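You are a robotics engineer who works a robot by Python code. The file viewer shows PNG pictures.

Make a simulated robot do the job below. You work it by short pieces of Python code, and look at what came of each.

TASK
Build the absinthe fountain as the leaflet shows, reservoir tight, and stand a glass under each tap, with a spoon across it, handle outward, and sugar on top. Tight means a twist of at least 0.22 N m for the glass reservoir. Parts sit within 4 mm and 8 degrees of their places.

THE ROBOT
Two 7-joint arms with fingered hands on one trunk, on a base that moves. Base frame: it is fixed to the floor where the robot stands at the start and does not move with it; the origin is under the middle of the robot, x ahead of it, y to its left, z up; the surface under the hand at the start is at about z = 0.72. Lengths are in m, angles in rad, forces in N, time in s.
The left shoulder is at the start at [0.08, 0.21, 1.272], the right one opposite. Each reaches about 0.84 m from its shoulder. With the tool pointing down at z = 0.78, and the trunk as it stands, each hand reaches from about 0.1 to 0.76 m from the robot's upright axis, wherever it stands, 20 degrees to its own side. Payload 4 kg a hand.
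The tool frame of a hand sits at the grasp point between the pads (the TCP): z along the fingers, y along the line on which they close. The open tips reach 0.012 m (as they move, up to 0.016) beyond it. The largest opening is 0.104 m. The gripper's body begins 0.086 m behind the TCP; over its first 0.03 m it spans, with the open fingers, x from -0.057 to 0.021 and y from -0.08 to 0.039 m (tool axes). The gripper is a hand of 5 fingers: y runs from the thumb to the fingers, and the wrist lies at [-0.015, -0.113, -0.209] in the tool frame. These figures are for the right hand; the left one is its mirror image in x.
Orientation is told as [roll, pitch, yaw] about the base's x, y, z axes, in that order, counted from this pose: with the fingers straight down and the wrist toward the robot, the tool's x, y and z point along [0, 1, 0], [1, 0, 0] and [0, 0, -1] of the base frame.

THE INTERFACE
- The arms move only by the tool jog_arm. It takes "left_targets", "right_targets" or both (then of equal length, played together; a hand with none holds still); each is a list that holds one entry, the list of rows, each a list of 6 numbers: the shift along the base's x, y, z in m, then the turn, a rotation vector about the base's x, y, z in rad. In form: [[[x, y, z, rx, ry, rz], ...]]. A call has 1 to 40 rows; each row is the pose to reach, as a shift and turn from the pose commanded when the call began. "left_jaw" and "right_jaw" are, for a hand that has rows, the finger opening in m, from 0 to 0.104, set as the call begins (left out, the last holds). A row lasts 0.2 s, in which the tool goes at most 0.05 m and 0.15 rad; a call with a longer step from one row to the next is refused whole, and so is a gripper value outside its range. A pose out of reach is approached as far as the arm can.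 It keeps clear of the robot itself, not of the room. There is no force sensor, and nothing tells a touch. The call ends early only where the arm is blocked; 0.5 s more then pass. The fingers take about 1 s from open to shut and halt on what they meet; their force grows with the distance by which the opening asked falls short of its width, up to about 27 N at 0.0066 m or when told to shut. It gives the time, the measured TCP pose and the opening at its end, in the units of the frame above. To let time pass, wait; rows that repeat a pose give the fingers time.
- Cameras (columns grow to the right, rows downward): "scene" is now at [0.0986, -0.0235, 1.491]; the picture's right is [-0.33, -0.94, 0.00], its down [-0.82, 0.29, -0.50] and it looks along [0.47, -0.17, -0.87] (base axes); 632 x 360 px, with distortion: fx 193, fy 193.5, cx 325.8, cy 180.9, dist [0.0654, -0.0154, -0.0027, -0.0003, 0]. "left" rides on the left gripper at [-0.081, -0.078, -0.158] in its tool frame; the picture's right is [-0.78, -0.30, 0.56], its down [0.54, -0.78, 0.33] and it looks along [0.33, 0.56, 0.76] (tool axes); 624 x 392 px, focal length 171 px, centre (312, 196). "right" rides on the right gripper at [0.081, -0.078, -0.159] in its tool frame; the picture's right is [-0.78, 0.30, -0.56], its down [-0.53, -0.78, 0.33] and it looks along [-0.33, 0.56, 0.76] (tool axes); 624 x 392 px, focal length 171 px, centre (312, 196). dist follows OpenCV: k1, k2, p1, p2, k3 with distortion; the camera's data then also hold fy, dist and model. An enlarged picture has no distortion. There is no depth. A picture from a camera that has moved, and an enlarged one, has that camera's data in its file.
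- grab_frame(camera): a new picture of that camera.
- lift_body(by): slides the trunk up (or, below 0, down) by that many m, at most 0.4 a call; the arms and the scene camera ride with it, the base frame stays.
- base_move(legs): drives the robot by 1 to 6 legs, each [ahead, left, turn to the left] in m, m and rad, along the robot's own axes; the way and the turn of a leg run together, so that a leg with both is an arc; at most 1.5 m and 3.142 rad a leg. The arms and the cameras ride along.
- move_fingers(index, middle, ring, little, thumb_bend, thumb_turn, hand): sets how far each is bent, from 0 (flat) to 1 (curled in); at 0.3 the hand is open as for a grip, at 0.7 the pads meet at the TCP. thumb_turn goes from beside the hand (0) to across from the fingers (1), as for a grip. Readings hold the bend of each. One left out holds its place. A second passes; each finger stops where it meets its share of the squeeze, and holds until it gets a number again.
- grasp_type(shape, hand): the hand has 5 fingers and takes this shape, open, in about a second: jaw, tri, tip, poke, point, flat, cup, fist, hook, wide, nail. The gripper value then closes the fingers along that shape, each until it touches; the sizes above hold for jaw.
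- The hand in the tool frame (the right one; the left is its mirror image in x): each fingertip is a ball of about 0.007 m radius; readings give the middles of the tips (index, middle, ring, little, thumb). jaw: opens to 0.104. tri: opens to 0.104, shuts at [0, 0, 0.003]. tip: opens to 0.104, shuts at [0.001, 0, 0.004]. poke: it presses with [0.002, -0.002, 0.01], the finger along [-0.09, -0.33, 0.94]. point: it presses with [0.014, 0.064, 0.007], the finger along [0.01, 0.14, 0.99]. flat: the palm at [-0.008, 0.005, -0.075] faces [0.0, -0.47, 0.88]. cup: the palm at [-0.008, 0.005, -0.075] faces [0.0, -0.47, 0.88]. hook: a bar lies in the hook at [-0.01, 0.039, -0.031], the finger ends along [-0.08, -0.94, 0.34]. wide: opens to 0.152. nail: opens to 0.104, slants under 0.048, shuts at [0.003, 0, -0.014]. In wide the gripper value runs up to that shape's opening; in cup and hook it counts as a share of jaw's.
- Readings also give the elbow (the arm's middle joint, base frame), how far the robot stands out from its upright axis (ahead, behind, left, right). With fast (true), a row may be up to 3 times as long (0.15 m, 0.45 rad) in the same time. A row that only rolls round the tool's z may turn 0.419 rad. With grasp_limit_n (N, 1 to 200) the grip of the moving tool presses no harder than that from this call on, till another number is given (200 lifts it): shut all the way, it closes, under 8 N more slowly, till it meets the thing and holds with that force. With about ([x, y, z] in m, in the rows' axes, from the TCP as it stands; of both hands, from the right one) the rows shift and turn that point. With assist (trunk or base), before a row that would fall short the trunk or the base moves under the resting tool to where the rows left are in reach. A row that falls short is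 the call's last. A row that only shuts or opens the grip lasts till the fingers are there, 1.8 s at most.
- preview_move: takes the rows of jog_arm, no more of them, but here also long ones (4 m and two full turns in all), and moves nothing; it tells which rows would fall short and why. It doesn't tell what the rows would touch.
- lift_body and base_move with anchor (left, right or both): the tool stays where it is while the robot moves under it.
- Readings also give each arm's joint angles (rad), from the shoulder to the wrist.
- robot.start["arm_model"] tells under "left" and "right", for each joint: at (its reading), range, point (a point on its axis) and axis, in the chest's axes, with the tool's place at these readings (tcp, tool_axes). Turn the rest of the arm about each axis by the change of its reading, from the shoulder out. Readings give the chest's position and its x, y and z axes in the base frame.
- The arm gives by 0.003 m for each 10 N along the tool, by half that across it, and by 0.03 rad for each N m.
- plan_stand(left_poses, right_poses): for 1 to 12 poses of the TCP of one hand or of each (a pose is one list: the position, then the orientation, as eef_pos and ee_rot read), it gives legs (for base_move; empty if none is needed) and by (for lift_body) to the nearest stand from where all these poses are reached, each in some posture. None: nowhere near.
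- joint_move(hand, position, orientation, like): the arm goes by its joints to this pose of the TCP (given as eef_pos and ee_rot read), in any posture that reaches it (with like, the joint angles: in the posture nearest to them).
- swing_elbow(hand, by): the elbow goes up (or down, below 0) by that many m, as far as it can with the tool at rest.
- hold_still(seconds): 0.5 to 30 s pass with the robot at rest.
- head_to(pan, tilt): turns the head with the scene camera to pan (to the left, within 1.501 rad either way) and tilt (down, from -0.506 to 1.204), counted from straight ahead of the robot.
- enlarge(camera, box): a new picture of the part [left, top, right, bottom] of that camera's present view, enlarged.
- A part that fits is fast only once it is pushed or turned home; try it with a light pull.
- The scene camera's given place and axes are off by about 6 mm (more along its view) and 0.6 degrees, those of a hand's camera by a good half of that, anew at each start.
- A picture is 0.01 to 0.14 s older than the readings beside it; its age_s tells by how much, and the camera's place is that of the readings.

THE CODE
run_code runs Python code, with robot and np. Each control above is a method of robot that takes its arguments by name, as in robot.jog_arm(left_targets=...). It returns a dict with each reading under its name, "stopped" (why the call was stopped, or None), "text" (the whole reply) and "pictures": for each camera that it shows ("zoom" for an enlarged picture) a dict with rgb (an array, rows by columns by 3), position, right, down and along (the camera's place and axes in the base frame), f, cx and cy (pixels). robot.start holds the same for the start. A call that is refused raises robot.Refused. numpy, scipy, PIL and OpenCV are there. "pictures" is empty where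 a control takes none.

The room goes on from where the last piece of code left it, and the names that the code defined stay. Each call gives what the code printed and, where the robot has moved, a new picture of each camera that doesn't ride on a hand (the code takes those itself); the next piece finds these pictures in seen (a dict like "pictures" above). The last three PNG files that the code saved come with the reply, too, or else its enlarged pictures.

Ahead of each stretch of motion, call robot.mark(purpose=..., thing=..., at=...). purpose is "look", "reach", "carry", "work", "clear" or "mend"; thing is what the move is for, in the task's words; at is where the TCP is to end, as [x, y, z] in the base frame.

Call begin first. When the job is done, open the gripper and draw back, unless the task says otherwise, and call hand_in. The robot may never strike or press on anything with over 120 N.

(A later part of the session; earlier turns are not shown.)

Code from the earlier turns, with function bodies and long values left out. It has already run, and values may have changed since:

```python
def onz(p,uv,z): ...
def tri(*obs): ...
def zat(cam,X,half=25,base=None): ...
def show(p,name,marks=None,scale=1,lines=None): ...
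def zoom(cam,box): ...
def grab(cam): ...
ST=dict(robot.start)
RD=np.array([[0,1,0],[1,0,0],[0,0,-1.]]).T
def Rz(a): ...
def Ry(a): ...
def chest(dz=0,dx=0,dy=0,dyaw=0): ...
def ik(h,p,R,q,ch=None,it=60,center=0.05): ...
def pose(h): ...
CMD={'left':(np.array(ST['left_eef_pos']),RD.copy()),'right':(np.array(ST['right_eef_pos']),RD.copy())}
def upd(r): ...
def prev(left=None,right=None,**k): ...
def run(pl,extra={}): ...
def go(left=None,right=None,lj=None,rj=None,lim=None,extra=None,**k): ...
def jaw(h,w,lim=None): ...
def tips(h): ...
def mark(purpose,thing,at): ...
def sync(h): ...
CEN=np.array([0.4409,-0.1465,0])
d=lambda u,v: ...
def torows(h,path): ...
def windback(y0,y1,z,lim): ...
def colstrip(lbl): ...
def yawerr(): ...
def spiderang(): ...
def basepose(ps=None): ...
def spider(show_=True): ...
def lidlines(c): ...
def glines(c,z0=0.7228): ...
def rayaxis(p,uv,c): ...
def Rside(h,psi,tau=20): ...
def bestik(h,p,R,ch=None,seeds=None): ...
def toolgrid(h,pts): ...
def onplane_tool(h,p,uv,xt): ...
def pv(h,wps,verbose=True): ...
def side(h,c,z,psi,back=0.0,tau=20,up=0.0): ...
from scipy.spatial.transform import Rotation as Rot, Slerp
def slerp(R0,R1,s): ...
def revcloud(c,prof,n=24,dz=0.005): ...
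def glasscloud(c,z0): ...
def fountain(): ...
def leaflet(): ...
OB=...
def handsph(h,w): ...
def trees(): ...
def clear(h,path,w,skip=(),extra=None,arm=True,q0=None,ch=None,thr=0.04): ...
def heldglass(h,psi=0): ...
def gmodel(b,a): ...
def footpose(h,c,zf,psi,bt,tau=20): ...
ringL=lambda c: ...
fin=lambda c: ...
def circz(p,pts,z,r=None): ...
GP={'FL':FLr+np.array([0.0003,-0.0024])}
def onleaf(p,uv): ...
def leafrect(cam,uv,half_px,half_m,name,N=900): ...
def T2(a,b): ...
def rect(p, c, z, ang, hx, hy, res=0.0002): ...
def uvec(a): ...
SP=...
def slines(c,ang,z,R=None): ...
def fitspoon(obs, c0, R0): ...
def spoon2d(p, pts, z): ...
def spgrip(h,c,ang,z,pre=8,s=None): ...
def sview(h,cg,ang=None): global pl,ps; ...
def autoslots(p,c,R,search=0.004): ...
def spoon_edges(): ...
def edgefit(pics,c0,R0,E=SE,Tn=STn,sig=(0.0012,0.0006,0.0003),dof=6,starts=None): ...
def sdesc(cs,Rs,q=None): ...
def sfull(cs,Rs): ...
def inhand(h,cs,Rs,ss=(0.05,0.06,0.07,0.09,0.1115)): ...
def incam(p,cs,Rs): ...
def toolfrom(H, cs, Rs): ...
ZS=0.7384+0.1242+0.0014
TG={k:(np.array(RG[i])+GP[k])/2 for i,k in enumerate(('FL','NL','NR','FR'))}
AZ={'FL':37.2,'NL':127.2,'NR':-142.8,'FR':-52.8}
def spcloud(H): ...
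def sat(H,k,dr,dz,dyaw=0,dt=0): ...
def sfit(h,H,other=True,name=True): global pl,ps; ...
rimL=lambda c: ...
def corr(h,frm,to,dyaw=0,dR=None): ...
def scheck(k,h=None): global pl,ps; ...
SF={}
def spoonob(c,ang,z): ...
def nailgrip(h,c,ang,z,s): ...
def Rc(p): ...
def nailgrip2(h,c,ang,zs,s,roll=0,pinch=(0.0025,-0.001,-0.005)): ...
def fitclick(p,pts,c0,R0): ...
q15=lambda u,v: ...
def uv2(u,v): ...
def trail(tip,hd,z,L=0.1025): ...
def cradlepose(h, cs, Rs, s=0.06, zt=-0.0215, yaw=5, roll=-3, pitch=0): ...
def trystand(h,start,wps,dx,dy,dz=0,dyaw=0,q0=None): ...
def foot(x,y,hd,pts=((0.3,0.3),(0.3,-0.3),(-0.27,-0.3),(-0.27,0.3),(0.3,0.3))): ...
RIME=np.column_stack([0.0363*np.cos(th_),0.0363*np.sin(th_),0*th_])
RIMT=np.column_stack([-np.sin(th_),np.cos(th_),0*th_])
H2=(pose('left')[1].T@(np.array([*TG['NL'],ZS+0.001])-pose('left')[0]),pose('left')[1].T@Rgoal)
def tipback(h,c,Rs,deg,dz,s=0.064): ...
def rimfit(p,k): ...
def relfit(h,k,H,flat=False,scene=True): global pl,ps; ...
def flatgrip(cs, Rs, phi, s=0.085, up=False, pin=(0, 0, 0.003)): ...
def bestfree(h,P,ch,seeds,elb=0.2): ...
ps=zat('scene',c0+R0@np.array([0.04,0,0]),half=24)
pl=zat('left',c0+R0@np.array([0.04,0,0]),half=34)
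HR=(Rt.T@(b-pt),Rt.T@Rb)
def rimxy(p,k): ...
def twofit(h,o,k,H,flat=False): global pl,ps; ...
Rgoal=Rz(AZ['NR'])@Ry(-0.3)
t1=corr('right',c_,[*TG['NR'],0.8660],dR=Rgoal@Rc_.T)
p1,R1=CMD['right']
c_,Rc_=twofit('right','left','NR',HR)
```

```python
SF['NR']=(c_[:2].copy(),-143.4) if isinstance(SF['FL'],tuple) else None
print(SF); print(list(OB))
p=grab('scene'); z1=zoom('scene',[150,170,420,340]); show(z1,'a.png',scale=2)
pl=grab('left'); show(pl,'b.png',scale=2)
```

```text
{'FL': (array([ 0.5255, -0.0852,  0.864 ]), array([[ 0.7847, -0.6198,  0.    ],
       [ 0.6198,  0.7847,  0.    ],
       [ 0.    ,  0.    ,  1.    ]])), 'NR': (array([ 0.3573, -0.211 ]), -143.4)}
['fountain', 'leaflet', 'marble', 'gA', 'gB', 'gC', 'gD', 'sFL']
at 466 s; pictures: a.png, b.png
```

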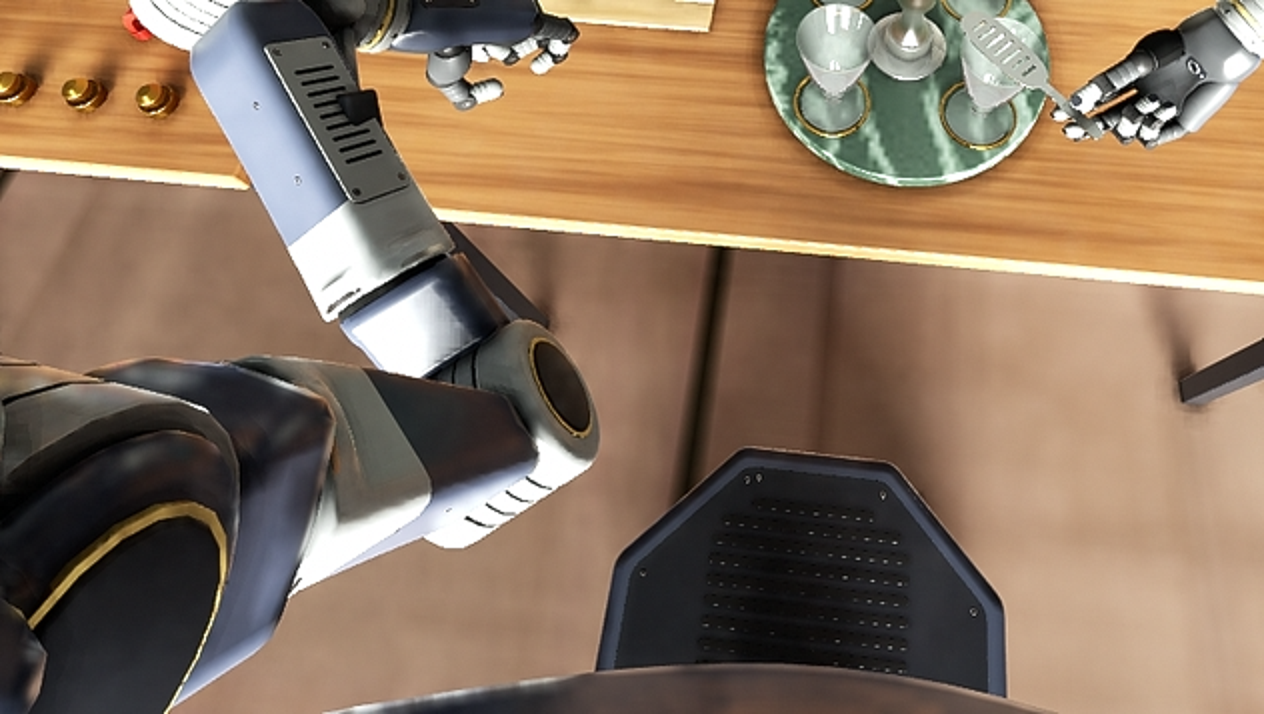

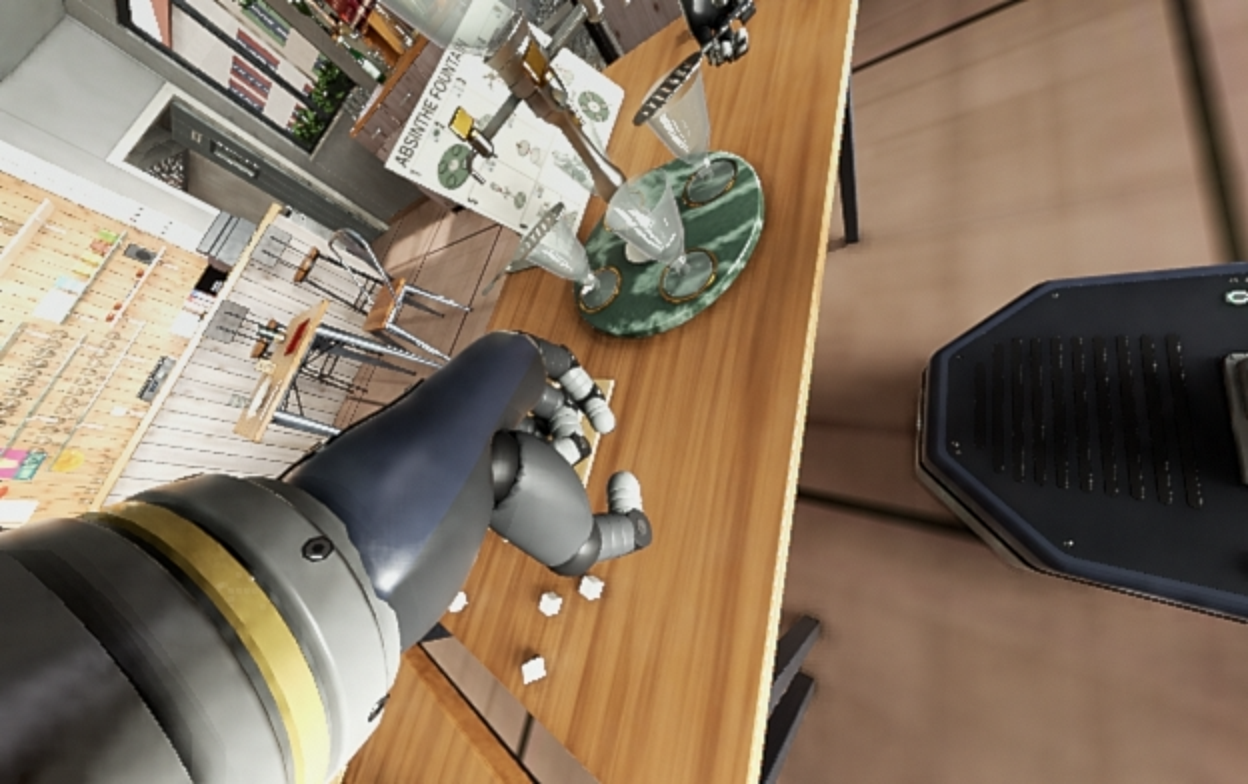

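```python
bx,by,bh=ST['robot x, y, heading']
def rel(X): return np.round(Rz(-np.degrees(bh))@(np.array(X)-[bx,by,0]),3)
for nm,a_,b_ in (('FL corner',(742,447),(925,470)),('FR corner',(893,460),(932,357)),('L side',(617,555),(1035,570)),('R side',(1003,600),(1048,280))):
    X,e_=tri((z1,(a_[0]/2,a_[1]/2)),(pl,(b_[0]/2,b_[1]/2))); print(nm,rel(X),e_)
for uv in ((820,622),(802,615),(815,680),(800,672)): 
    X=onz(pl,(uv[0]/2,uv[1]/2),0); print('leg',np.round(X,3),'u %.3f v %.3f'%(X[0]*0.991-X[1]*0.136,X[0]*0.136+X[1]*0.991))
print(np.round(onz(z1,(548/2,325/2),0),3),np.round(onz(z1,(1183/2,403/2),0),3))
```

```text
FL corner [0.25  0.113 0.175] [0.006, 0.006]
FR corner [ 0.25  -0.099  0.234] [0.0032, 0.0032]
L side [0.109 0.254 0.194] [0.0028, 0.0028]
R side [ 0.105 -0.237  0.256] [0.0039, 0.0039]
leg [0.331 0.413 0.   ] u 0.272 v 0.454
leg [0.369 0.409 0.   ] u 0.310 v 0.455
leg [0.346 0.532 0.   ] u 0.270 v 0.574
leg [0.377 0.527 0.   ] u 0.301 v 0.573
[0.357 0.411 0.   ] [ 0.183 -0.657  0.   ]
at 466 s; pictures: none, as the robot has not moved
```

```python
SF['NR']=(np.array([0.3573,-0.211,0.8648]),Rz(-143.4)); OB['sNR']=spoonob(SF['NR'][0],-143.4,0.865)
def standch(u,v,hd=-7.8,z=1.269):
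    xy=uv2(u,v); return (np.array([xy[0]+0.0026,xy[1],z]),Rz(hd))
def spp(i): return np.array([*SP[i][0],0.7365]),Rz(SP[i][1])
PL=cradlepose('left',*spp(3),zt=-0.0175); PR=cradlepose('right',*spp(2),zt=-0.0175)
print(np.round(PL[0],3),np.round(PR[0],3))
sl=[np.array(ST['left_joint angles'])]; sr=[np.array([0.3,0.4,-0.5,1.3,1.2,-1.3,-1.0]),np.array([0,0.4,0.2,1.3,0.5,-1.5,-1.5])]
for u,v,hd,z in ((0.05,0.25,-7.8,1.269),(0.05,0.25,-7.8,1.17),(0.03,0.25,5,1.17),(0.03,0.22,10,1.17),(0.0,0.3,-7.8,1.17),(0.0,0.3,10,1.17),(0.0,0.3,10,1.1)):
    ch=standch(u,v,hd,z); o='%s '%((u,v,hd,z),)
    for h,P,S_ in (('left',PL,sl),('right',PR,sr)):
        q,e,m,J=bestik(h,*P,ch,S_); o+='| %s e %.3f m %.2f q4 %.2f el %s '%(h,e,m,q[3],np.round(J[3],2))
    print(o)
```

```text
[0.641 0.248 0.718] [0.636 0.195 0.718]
(0.05, 0.25, -7.8, 1.269) | left e 0.000 m 0.23 q4 0.27 el [0.39 0.4  1.05] | right e 0.000 m 0.00 q4 0.04 el [0.36 0.05 1.07] 
(0.05, 0.25, -7.8, 1.17) | left e 0.000 m 0.60 q4 0.80 el [0.37 0.43 0.93] | right e 0.000 m 0.68 q4 0.72 el [ 0.34 -0.03  0.95] 
(0.03, 0.25, 5, 1.17) | left e 0.000 m 0.02 q4 0.06 el [0.38 0.41 1.02] | right e 0.000 m 0.87 q4 0.90 el [ 0.34 -0.03  0.94] 
(0.03, 0.22, 10, 1.17) | left e 0.018 m 0.00 q4 0.03 el [0.36 0.4  1.03] | right e 0.000 m 0.87 q4 0.97 el [ 0.34 -0.04  0.93] 
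(0.0, 0.3, -7.8, 1.17) | left e 0.000 m 0.31 q4 0.35 el [0.37 0.43 0.98] | right e 0.000 m 0.31 q4 0.35 el [0.33 0.04 0.99] 
(0.0, 0.3, 10, 1.17) | left e 0.051 m 0.00 q4 0.03 el [0.34 0.44 1.03] | right e 0.000 m 0.80 q4 0.87 el [0.33 0.01 0.94] 
(0.0, 0.3, 10, 1.1) | left e 0.026 m 0.00 q4 0.03 el [0.35 0.44 0.99] | right e 0.000 m 0.75 q4 1.05 el [ 0.34 -0.03  0.9 ]
at 466 s; pictures: none, as the robot has not moved
```

```python
PL=cradlepose('left',*spp(2),zt=-0.0175); PR=cradlepose('right',*spp(3),zt=-0.0175)
TT=trees()
def elbowworst(J):
    s,e,w=J[1],J[3],J[5]; ax=(w-s)/np.linalg.norm(w-s); c=s+ax*((e-s)@ax); r=e-c; worst=9
    for a in np.radians(np.arange(0,360,15)):
        E=c+Rot.from_rotvec(ax*a).apply(r)
        X=np.vstack([np.linspace(s,E,6),np.linspace(E,w,6)])
        worst=min(worst,min(TT[k].query(X)[0].min() for k in ('fountain','gC','gA','gB','sFL'))-0.06)
    return worst,np.linalg.norm(r)
for u,v,hd,z in ((0.03,0.28,-7.8,1.17),(0.0,0.32,-7.8,1.13),(-0.01,0.34,-7.8,1.13),(-0.01,0.36,-7.8,1.13),(-0.02,0.36,-7.8,1.10),(-0.02,0.40,-7.8,1.10),(-0.02,0.36,-7.8,1.15)):
    ch=standch(u,v,hd,z); o='%s '%((u,v,hd,z),)
    for h,P,S_ in (('left',PL,sl),('right',PR,sr)):
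        q,e,m,J=bestik(h,*P,ch,S_); o+='| %s e %.3f m %.2f q4 %.2f el %s '%(h,e,m,q[3],np.round(J[3],2))
    print(o,'worst %.3f r %.2f'%elbowworst(J))
```

```text
(0.03, 0.28, -7.8, 1.17) | left e 0.000 m 0.52 q4 0.56 el [0.37 0.4  0.95] | right e 0.000 m 0.46 q4 0.49 el [0.35 0.04 0.97]  worst 0.015 r 0.09
(0.0, 0.32, -7.8, 1.13) | left e 0.000 m 0.31 q4 0.34 el [0.38 0.41 0.96] | right e 0.000 m 0.43 q4 0.46 el [0.34 0.06 0.96]  worst 0.036 r 0.09
(-0.01, 0.34, -7.8, 1.13) | left e 0.000 m 0.03 q4 0.07 el [0.39 0.42 1.  ] | right e 0.000 m 0.36 q4 0.39 el [0.33 0.08 0.96]  worst 0.057 r 0.08
(-0.01, 0.36, -7.8, 1.13) | left e 0.005 m 0.00 q4 0.03 el [0.39 0.43 1.  ] | right e 0.000 m 0.39 q4 0.42 el [0.33 0.09 0.96]  worst 0.062 r 0.08
(-0.02, 0.36, -7.8, 1.1) | left e 0.004 m 0.00 q4 0.03 el [0.39 0.43 0.99] | right e 0.000 m 0.40 q4 0.43 el [0.33 0.09 0.95]  worst 0.058 r 0.08
(-0.02, 0.4, -7.8, 1.1) | left e 0.017 m 0.00 q4 0.03 el [0.38 0.45 0.99] | right e 0.000 m 0.43 q4 0.46 el [0.33 0.1  0.94]  worst 0.074 r 0.09
(-0.02, 0.36, -7.8, 1.15) | left e 0.022 m 0.00 q4 0.03 el [0.38 0.43 1.02] | right e 0.000 m 0.12 q4 0.16 el [0.34 0.12 1.  ]  worst 0.092 r 0.04
at 466 s; pictures: none, as the robot has not moved
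```

```python
p1,R1=CMD['right']
Rtr=Rz(42)@RD
Rm2=Rside('right',75,40)
wr=[(p1-0.05*R1[:,2],R1),(p1-0.10*R1[:,2]+np.array([-0.04,0,0.05]),slerp(R1,Rm2,0.35)),([0.21,-0.33,0.97],Rm2),([0.19,-0.26,0.98],Rtr)]
pl_=prev(right=wr,v=0.04,w=0.14); q_=clear('right',pl_['right'],0.028,thr=0.08); print(np.round(q_,2))
ch=standch(-0.04,0.36,22.2,1.22)
q,e,m,J=bestik('right',*PR,ch,[q_]); print(np.round(q,2),e,m,np.round(J[3],2),elbowworst(J))
for u,v,hd,z in ((-0.02,0.08,-15,1.14),(-0.02,0.08,-15,1.2),(-0.02,0.05,-12,1.14),(0,0.05,-7.8,1.14),(-0.04,0.05,-15,1.12)):
    ch=standch(u,v,hd,z); o='%s '%((u,v,hd,z),)
    HRc=(H2[0]*[-1,1,1],np.diag([-1,1,1.])@H2[1]@np.diag([1,-1,1.]))
    for h,P,S_ in (('left',PL,sl),('left',sat(H2,'NL',0,0),sl),('right',sat(HRc,'FR',0,0),[q_])):
        q,e,m,J=bestik(h,*P,ch,S_); o+='| %s e %.3f m %.2f q4 %.2f el %s '%(h[0],e,m,q[3],np.round(J[3],2))
    print(o,'worst %.3f r %.2f'%elbowworst(J))
```

```text
23 rows: every row is in reach
right fingertips at the last pose, as now bent (base frame): [[0.199, -0.239, 0.976], [0.211, -0.252, 0.976], [0.201, -0.283, 1.036], [0.207, -0.292, 1.043], [0.173, -0.274, 0.977]]
right 23 rows: {'gD': (35, 'tip', 0), 'sNR': (14, 'thumb', 0)}
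[ 1.43  0.38 -1.19  2.15  0.93 -1.76 -0.64]
[ 0.81  0.77 -0.83  0.63  1.31 -1.17 -1.57] 6.220453770667888e-09 0.5935271354133194 [0.34 0.1  1.  ] (np.float64(0.0771644991512539), np.float64(0.1116975525924016))
(-0.02, 0.08, -15, 1.14) | l e 0.000 m 0.35 q4 0.39 el [0.36 0.29 0.96] | l e 0.000 m 0.07 q4 1.88 el [0.11 0.2  0.85] | r e 0.000 m 0.56 q4 0.59 el [ 0.2  -0.34  1.01]  worst 0.001 r 0.11
(-0.02, 0.08, -15, 1.2) | l e 0.007 m 0.00 q4 0.03 el [0.38 0.28 1.04] | l e 0.000 m 0.16 q4 1.78 el [0.13 0.24 0.9 ] | r e 0.000 m 0.40 q4 0.43 el [ 0.21 -0.31  1.05]  worst 0.033 r 0.08
(-0.02, 0.05, -12, 1.14) | l e 0.000 m 0.09 q4 0.13 el [0.37 0.26 1.  ] | l e 0.000 m 0.08 q4 1.95 el [0.11 0.2  0.84] | r e 0.000 m 0.64 q4 0.76 el [ 0.19 -0.37  1.  ]  worst -0.010 r 0.13
(0, 0.05, -7.8, 1.14) | l e 0.000 m 0.21 q4 0.25 el [0.37 0.27 0.98] | l e 0.000 m 0.05 q4 1.93 el [0.12 0.2  0.84] | r e 0.000 m 0.65 q4 0.97 el [ 0.19 -0.39  0.99]  worst -0.039 r 0.16
(-0.04, 0.05, -15, 1.12) | l e 0.000 m 0.00 q4 0.04 el [0.37 0.26 1.  ] | l e 0.000 m 0.10 q4 1.98 el [0.09 0.17 0.83] | r e 0.000 m 0.52 q4 0.55 el [ 0.2  -0.35  1.  ]  worst 0.015 r 0.10
at 466 s; pictures: scene
```

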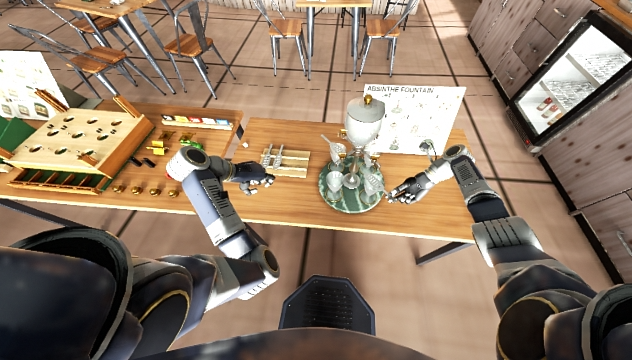

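```python
mark('clear','spoon on the near-right glass',wr[-1][0])
r=go(right=wr,v=0.04,w=0.14)
print(ST['right_eef_pos'],ST['right_elbow'],ST['right_joint angles'],ST['chest position'],ST['left_elbow'])
a_,Ra_=scheck('NR')
z2=zat('scene',np.array([*CEN[:2],0.82]),half=45); show(z2,'b.png',scale=2,lines=sum([rimL(GP[k]) for k in GP],[]))
for k in GP: print(k,np.round(rimxy(zat('scene',np.array([*GP[k],0.8626]),half=16),k)[0]*1000,1))
```

```text
[0.1898, -0.2576, 0.9798] [-0.1061, -0.3229, 0.9865] [1.419, 0.36, -1.166, 2.159, 0.918, -1.778, -0.648] [-0.1357, -0.0075, 1.2694] [0.0494, 0.1568, 0.9826]
spoon [ 0.3583 -0.2093  0.864 ] yaw -144.0 handle-up 0.0 roll 0.0 score 0.72
to glass [1.5 0.5] to ring [0.7 0.5]
FL [0.3 0.2 0. ]
NL [0.4 0.9 0. ]
FR [-0.6  0.9  0. ]
NR [-1.   1.6  0. ]
at 472 s; pictures: scene, a.png, b.png
```

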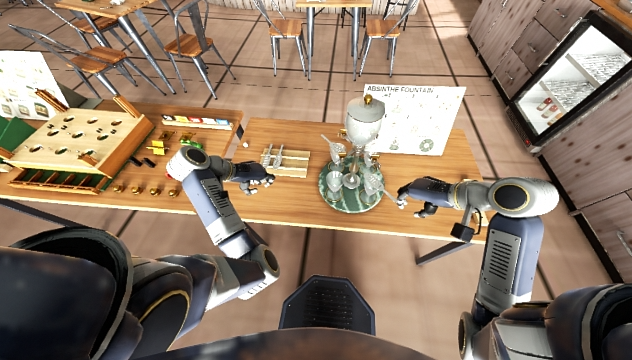

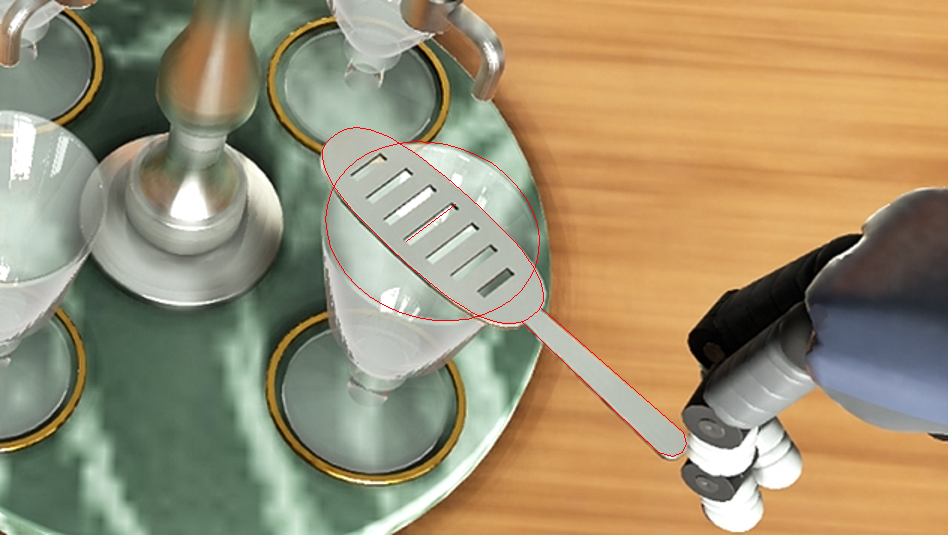

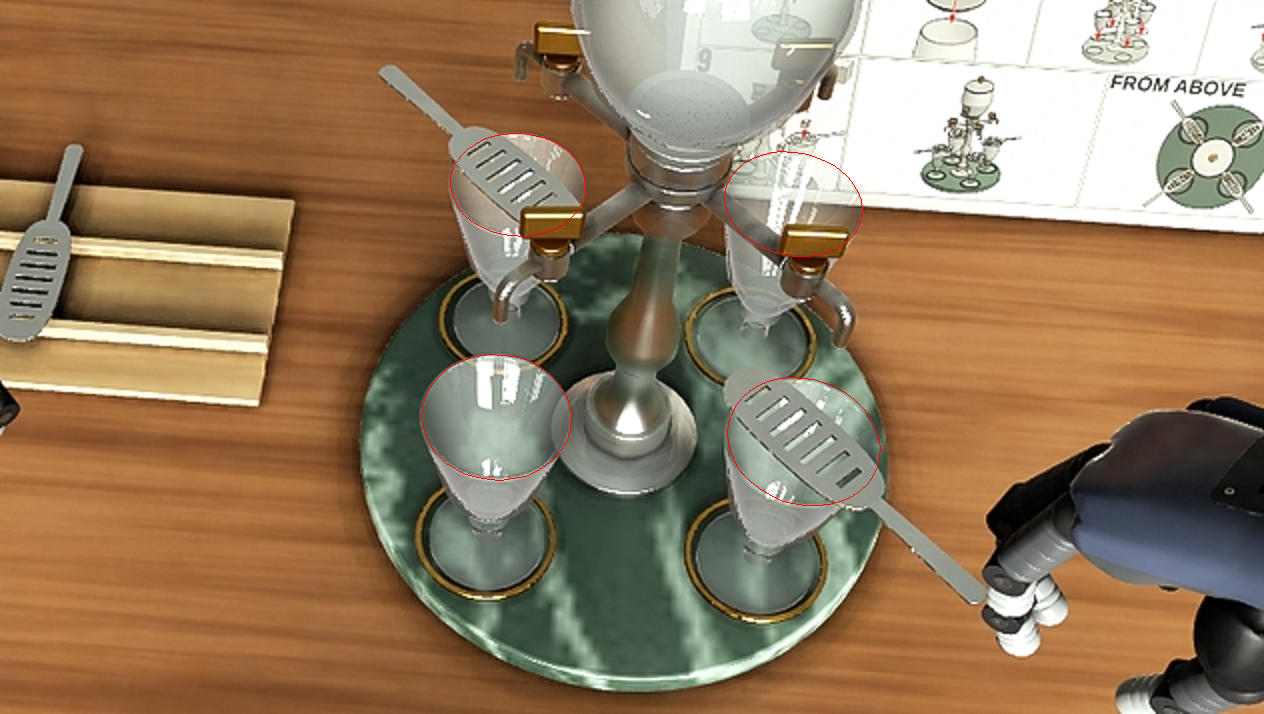

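```python
z1=zoom('scene',[0,60,260,230]); show(z1,'a.png',scale=2)
print(z1['rgb'].shape)
mk=[np.array([*uv2(u,v),0.7228]) for u in (0.25,0.35,0.45) for v in (0.55,0.65,0.75,0.85,0.95)]
show(z1,'a.png',scale=2,marks=mk)
```

```text
(357, 632, 3)
at 472 s; pictures: a.png
```

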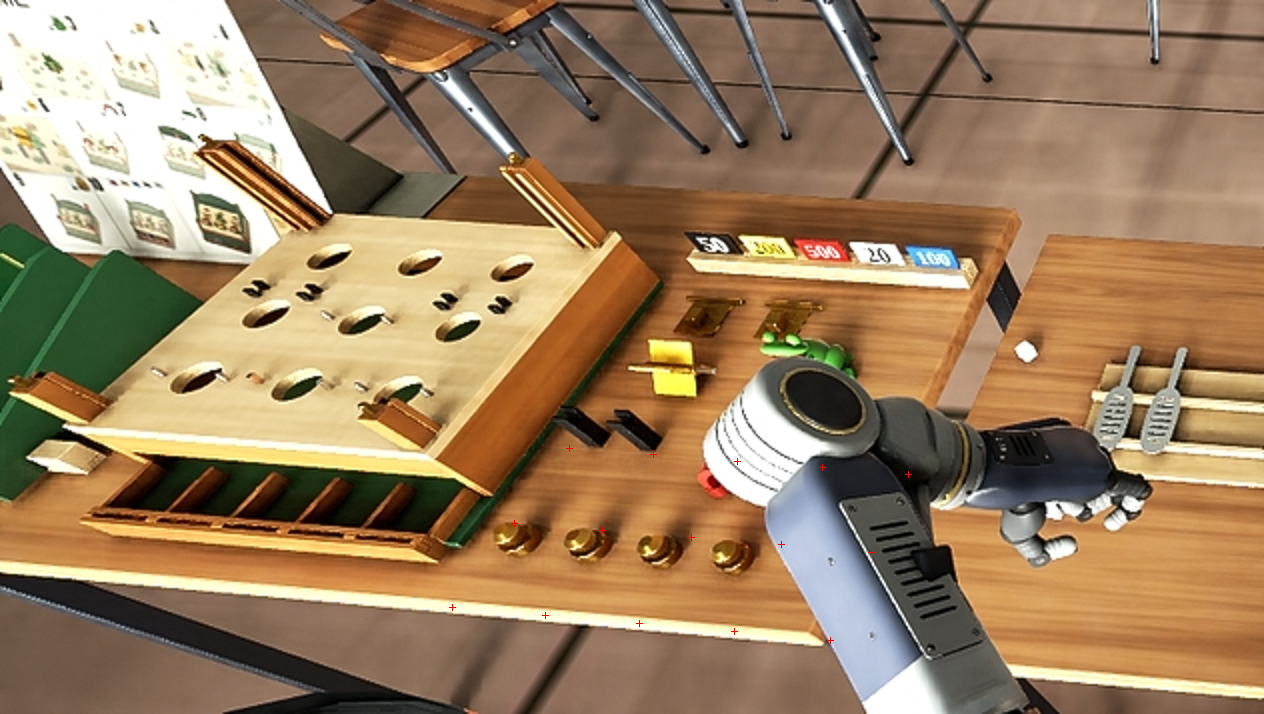

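```python
mark('reach','third spoon on the rack',PR[0])
r=upd(robot.base_move(legs=[[0.03,0.335,0],[0.07,0.042,0.53]])); print(r['stopped'],ST['robot x, y, heading'])
r=upd(robot.lift_body(by=-0.05))
r=upd(robot.head_to(pan=-0.65,tilt=0.95))
sync('left'); sync('right')
print(ST['right_eef_pos'],ST['right_elbow'],ST['left_eef_pos'],ST['chest position'])
```

```text
None [0.0072, 0.3659, 0.392]
[0.4155, 0.3176, 0.9287] [0.1913, 0.1112, 0.9374] [0.2931, 0.7776, 0.8527] [0.0059, 0.3691, 1.2192]
at 478 s; pictures: scene
```

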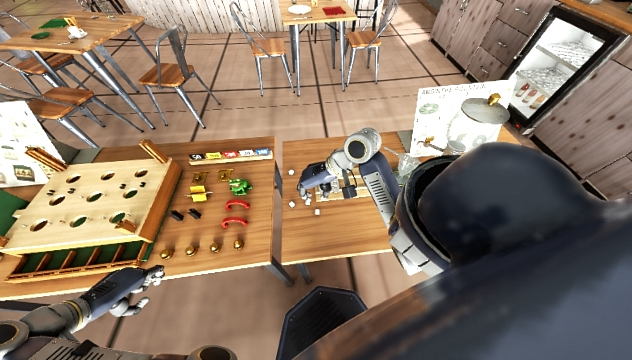

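```python
c4,R4=spp(3); pr=zat('right',c4+R4@np.array([0.02,-0.025,0]),half=50)
for i in (2,3):
    a,Ra,qa=edgefit([pr],*spp(i),dof=3,starts=[(0,0,0),(3,0,0),(-3,0,0),(0,3,0),(0,-3,0)]); sdesc(a,Ra,qa)
show(pr,'a.png',scale=1.5,lines=sfull(*spp(2))+sfull(*spp(3)))
PR=cradlepose('right',c4,R4,s=0.061,zt=-0.0175,yaw=5)
hov=(PR[0]+np.array([0,0,0.025]),PR[1])
wr=[(hov[0]+np.array([-0.03,0.015,0.06]),hov[1]),hov]
pl_=prev(right=wr,v=0.04); q=np.array(ST['right_joint angles'])
for p_,R_ in pl_['right']:
    q,e,m,J=ik('right',p_,R_,q,chest(),it=30); print(np.round(p_,3),np.round(J[3],2),'%.3f %.2f'%elbowworst(J),'m %.2f'%m)
```

```text
spoon [0.5714 0.2042 0.7365] yaw -9.1 handle-up 0.0 roll 0.0 score 0.90
spoon [0.5773 0.2589 0.7365] yaw -8.0 handle-up 0.0 roll 0.0 score 0.91
10 rows: every row is in reach
right fingertips at the last pose, as now bent (base frame): [[0.639, 0.273, 0.742], [0.656, 0.269, 0.742], [0.665, 0.235, 0.801], [0.676, 0.232, 0.806], [0.638, 0.229, 0.741]]
[0.425 0.315 0.922] [0.2  0.09 0.95] 0.076 0.27 m 0.33
[0.451 0.308 0.906] [0.21 0.06 0.96] 0.069 0.26 m 0.39
[0.482 0.3   0.887] [0.22 0.05 0.97] 0.062 0.25 m 0.43
[0.512 0.292 0.867] [0.24 0.05 0.98] 0.055 0.24 m 0.50
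[0.542 0.284 0.848] [0.26 0.05 0.98] 0.050 0.22 m 0.58
[0.573 0.276 0.829] [0.28 0.05 0.99] 0.048 0.20 m 0.67
[0.602 0.268 0.808] [0.3  0.06 1.  ] 0.052 0.18 m 0.74
[0.623 0.26  0.781] [0.32 0.07 1.  ] 0.062 0.16 m 0.78
[0.637 0.253 0.754] [0.33 0.08 1.01] 0.073 0.13 m 0.74
[0.643 0.251 0.743] [0.34 0.09 1.01] 0.078 0.12 m 0.65
at 478 s; pictures: scene, a.png
```

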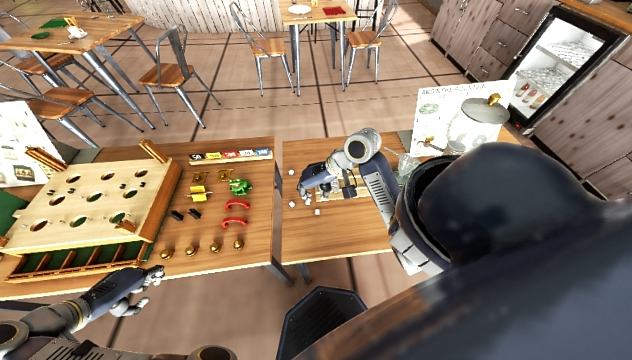

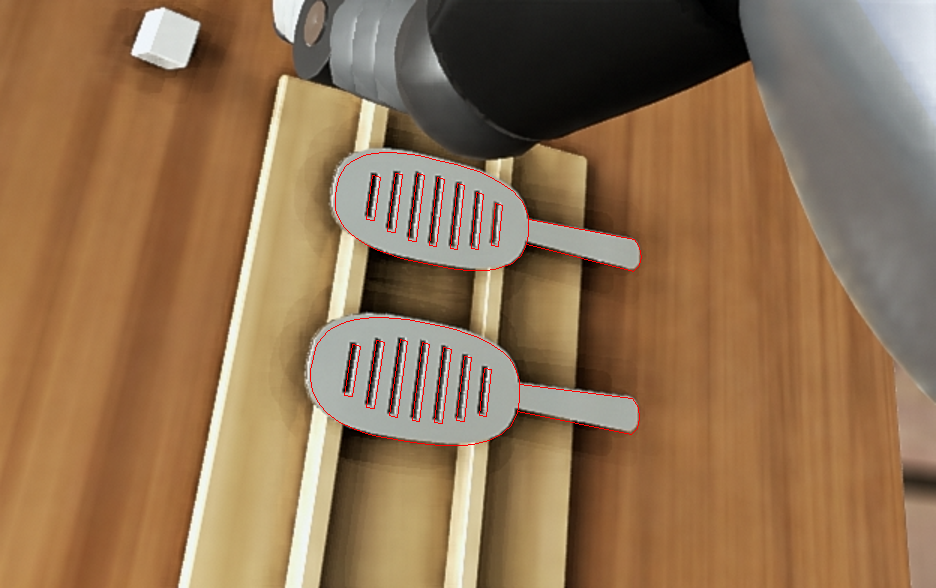

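```python
mark('reach','third spoon on the rack',PR[0])
r=upd(robot.grasp_type(shape='nail',hand='right'))
hov=(PR[0]+np.array([0,0,0.018]),PR[1])
wr=[(hov[0]+np.array([-0.03,0.015,0.06]),hov[1]),hov]
r=go(right=wr,rj=0.026,v=0.04)
print(ST['right_eef_pos'],np.round(CMD['right'][0],4),ST['right_elbow'],ST['right_fingertips'],ST['right_width'])
ps=zat('scene',c4+R4@np.array([0.04,0,0]),half=24); pr=zat('right',c4+R4@np.array([0.04,0,0]),half=70)
a,Ra,qa=edgefit([pr],c4,R4); sdesc(a,Ra,qa); inhand('right',a,Ra)
b,Rb,qb=edgefit([pr],c4,R4,dof=3); sdesc(b,Rb,qb); inhand('right',b,Rb)
mk=list(tips('right'))
show(ps,'a.png',scale=1.5,lines=sfull(c4,R4),marks=mk); show(pr,'b.png',scale=1.5,lines=sfull(a,Ra),marks=mk)
```

```text
[0.6418, 0.2495, 0.7363] [0.6427 0.2507 0.7364] [0.3312, 0.0963, 0.9965] [[0.0017, 0.0202, -0.0142], [-0.0091, -0.0039, -0.0468], [-0.0241, -0.0071, -0.0545], [-0.0362, -0.0082, -0.0614], [0.0026, -0.0211, -0.0148]] 0.026
spoon [0.579  0.259  0.7362] yaw -7.7 handle-up -0.7 roll 3.1 score 0.82
0.050:[13.6, -0.3, 1.4]; 0.060:[3.6, 0.7, 1.6]; 0.070:[-6.3, 1.6, 1.7]; 0.090:[-26.2, 3.4, 2.0]; 0.112:[-47.6, 5.4, 2.3]
spoon [0.579  0.2589 0.7365] yaw -7.7 handle-up 0.0 roll 0.0 score 0.78
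0.050:[13.5, -0.3, 0.5]; 0.060:[3.6, 0.6, 0.5]; 0.070:[-6.4, 1.6, 0.6]; 0.090:[-26.3, 3.4, 0.6]; 0.112:[-47.7, 5.4, 0.6]
at 482 s; pictures: scene, a.png, b.png
```

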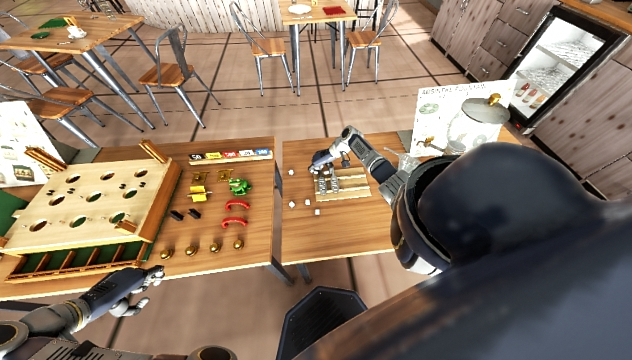

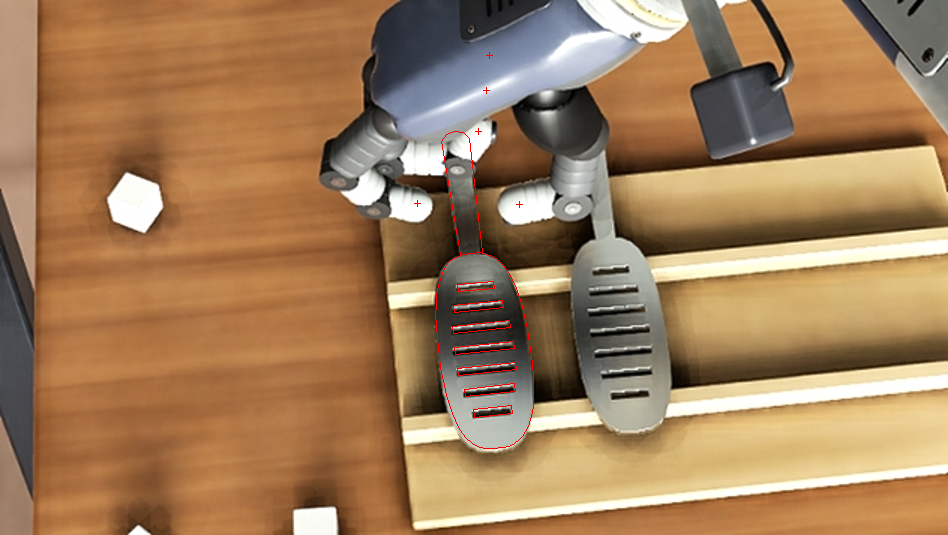

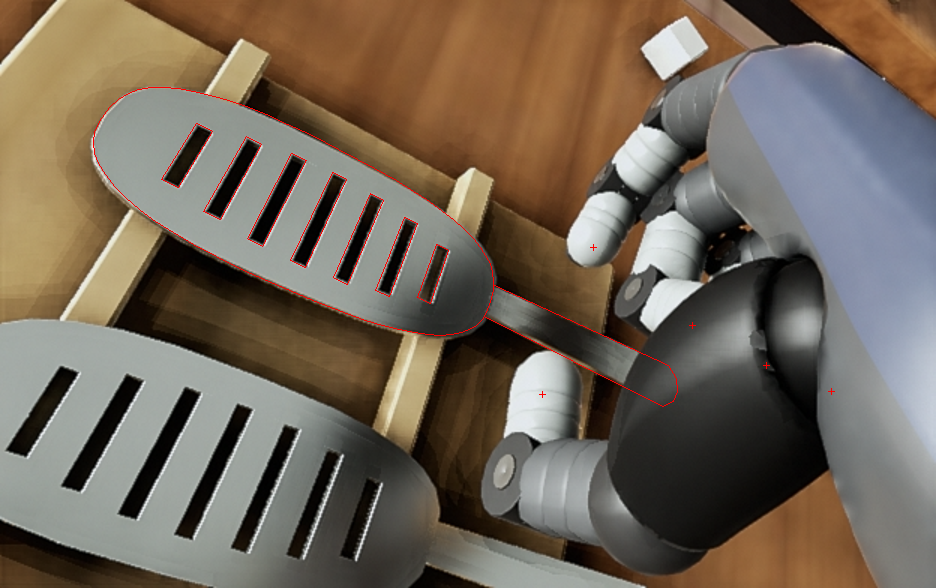

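```python
pt,Rt=pose('right')
for nm,obs in (('thumb IP',[(ps,d(572,207)),(pr,d(504,472))]),('mid DIP',[(ps,d(457,168)),(pr,d(632,292))]),('idx DIP',[(ps,d(374,210)),(pr,d(603,178))]),('thumb tip',[(ps,d(517,206)),(pr,d(546,384))]),('idx tip',[(ps,d(417,206)),(pr,d(594,243))])):
    X,e_=tri(*obs); print(nm,np.round(X,4),np.round(Rt.T@(X-pt)*1000,1),e_)
inhand('right',*spp(2))
```

```text
thumb IP [0.623  0.2098 0.7564] [  9.4 -41.9 -22.1] [0.0001, 0.0001]
mid DIP [0.6449 0.2517 0.7682] [ -2.4   4.4 -31.8] [0.0002, 0.0002]
idx DIP [0.6426 0.2872 0.7562] [  7.8  37.8 -18.1] [0.0003, 0.0003]
thumb tip [0.6328 0.2304 0.7525] [  4.5 -19.9 -17.2] [0.0006, 0.0006]
idx tip [0.6433 0.2695 0.7524] [  3.1  20.5 -15.2] [0.0006, 0.0006]
0.050:[6.7, -57.3, -2.2]; 0.060:[-3.3, -56.6, -2.2]; 0.070:[-13.3, -55.9, -2.2]; 0.090:[-33.2, -54.6, -2.2]; 0.112:[-54.7, -53.1, -2.2]
at 482 s; pictures: none, as the robot has not moved
```

```python
p1,R1=CMD['right']
t1=(p1+np.array([0,0,-0.0200]),R1)
r=go(right=[(p1+np.array([0,0,-0.004]),R1,0.004),t1],rj=0.020,v=0.008)
print(ST['right_eef_pos'],np.round(CMD['right'][0],4),ST['right_fingertips'],ST['right_width'])
ps=zat('scene',c4+R4@np.array([0.04,0,0]),half=18); pr=zat('right',c4+R4@np.array([0.04,0,0]),half=70)
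a,Ra,qa=edgefit([pr],c4,R4); sdesc(a,Ra,qa); inhand('right',a,Ra)
b,Rb,qb=edgefit([pr],c4,R4,dof=3); sdesc(b,Rb,qb); inhand('right',b,Rb)
show(ps,'a.png',scale=1.5); show(pr,'b.png',scale=1.5,lines=sfull(a,Ra))
z=zat('right',c4+R4@np.array([0.06,0,0]),half=33); show(z,'c.png',scale=1.5)
```

```text
[0.6428, 0.2511, 0.7173] [0.6427 0.2507 0.7164] [[0.0033, 0.0169, -0.0138], [-0.0097, -0.0045, -0.048], [-0.0258, -0.0071, -0.0556], [-0.0368, -0.0078, -0.0613], [0.0024, -0.0184, -0.0159]] 0.0202
spoon [0.577  0.2583 0.737 ] yaw -7.8 handle-up -0.4 roll 2.6 score 0.83
0.050:[16.0, -2.3, -18.7]; 0.060:[6.0, -1.4, -18.7]; 0.070:[-3.9, -0.5, -18.6]; 0.090:[-23.8, 1.4, -18.4]; 0.112:[-45.2, 3.3, -18.3]
spoon [0.577  0.2585 0.7365] yaw -8.0 handle-up 0.0 roll 0.0 score 0.78
0.050:[16.0, -2.3, -18.6]; 0.060:[6.0, -1.5, -18.6]; 0.070:[-3.9, -0.6, -18.6]; 0.090:[-23.9, 1.2, -18.5]; 0.112:[-45.3, 3.1, -18.5]
at 484 s; pictures: scene, a.png, b.png, c.png
```

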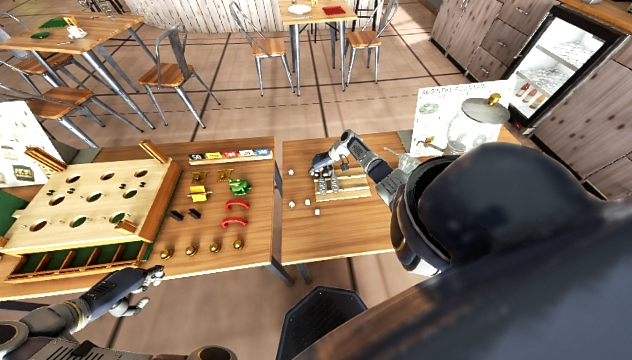

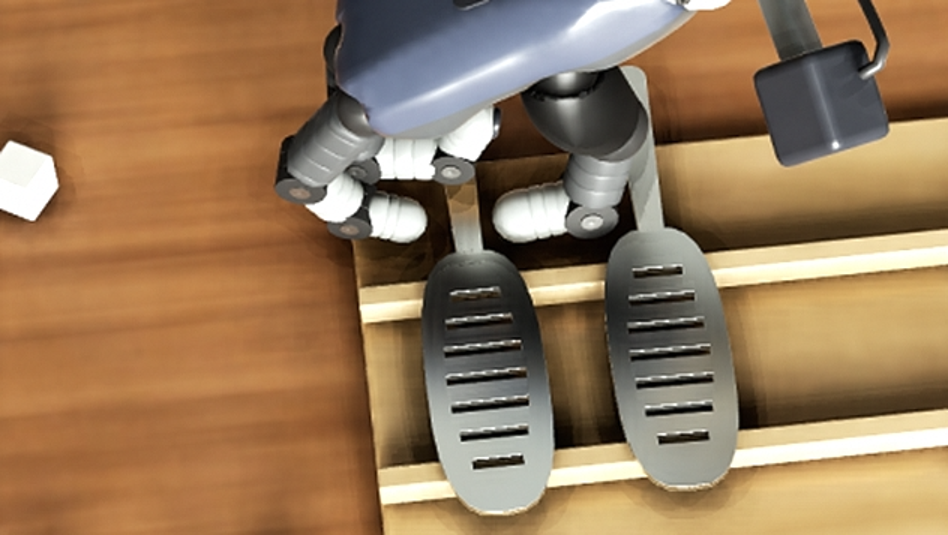

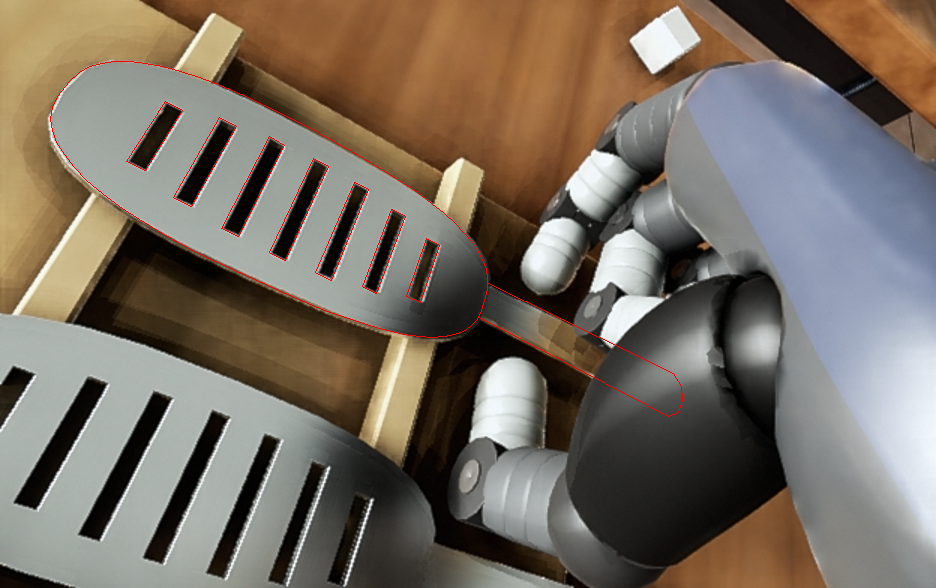

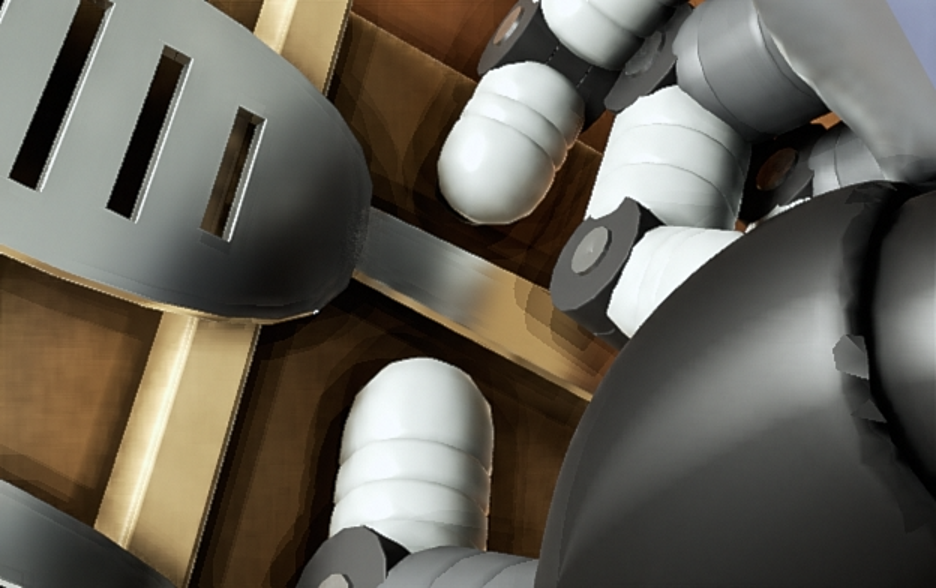

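```python
for nm,obs in (('thumb tip',[(ps,d(521,215)),(z,d(419,428))]),('idx tip',[(ps,d(402,218)),(z,d(494,170))]),('shoulder',[(ps,d(468,253)),(z,d(362,238))]),('plate corner',[(ps,d(384,528)),(z,d(362,238))])):
    X,e_=tri(*obs); print(nm,np.round(X,4),np.round(R4.T@(X-c4)*1000,1),e_)
```

```text
thumb tip [0.6336 0.2334 0.7363] [ 57.5 -16.8  -0.2] [0.0002, 0.0002]
idx tip [0.6441 0.2686 0.7325] [63.1 19.5 -4. ] [0.0007, 0.0007]
shoulder [0.6243 0.2525 0.7356] [45.7  1.  -0.9] [0.0002, 0.0002]
plate corner [0.6385 0.2898 0.6357] [  54.7   39.8 -100.8] [0.0371, 0.0371]
at 484 s; pictures: none, as the robot has not moved
```

```python
p1,R1=CMD['right']
r=go(right=[(p1+np.array([0,0,-0.0015]),R1)],v=0.01,smooth=0.1)
r=jaw('right',0.002,lim=5)
print(ST['right_eef_pos'],np.round(CMD['right'][0],4),ST['right_fingertips'],ST['right_width'])
ps=zat('scene',c4+R4@np.array([0.04,0,0]),half=18); pr=zat('right',c4+R4@np.array([0.04,0,0]),half=70)
a,Ra,qa=edgefit([pr],c4,R4); sdesc(a,Ra,qa); inhand('right',a,Ra)
show(ps,'a.png',scale=1.5); show(pr,'b.png',scale=1.5,lines=sfull(a,Ra))
z=zat('right',c4+R4@np.array([0.06,0,0]),half=33); show(z,'c.png',scale=1.5)
```

```text
[0.6422, 0.2511, 0.7174] [0.6427 0.2507 0.7149] [[0.0042, 0.0072, -0.0138], [-0.0094, -0.0043, -0.0477], [-0.0253, -0.0065, -0.0567], [-0.0373, -0.0083, -0.0616], [0.0016, -0.0131, -0.0156]] 0.0061
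spoon [0.5776 0.2592 0.7364] yaw -7.5 handle-up -0.1 roll 2.4 score 0.82
0.050:[15.0, -1.0, -18.3]; 0.060:[5.1, -0.0, -18.2]; 0.070:[-4.9, 0.9, -18.2]; 0.090:[-24.8, 2.9, -18.1]; 0.112:[-46.2, 5.0, -18.0]
at 485 s; pictures: scene, a.png, b.png, c.png
```

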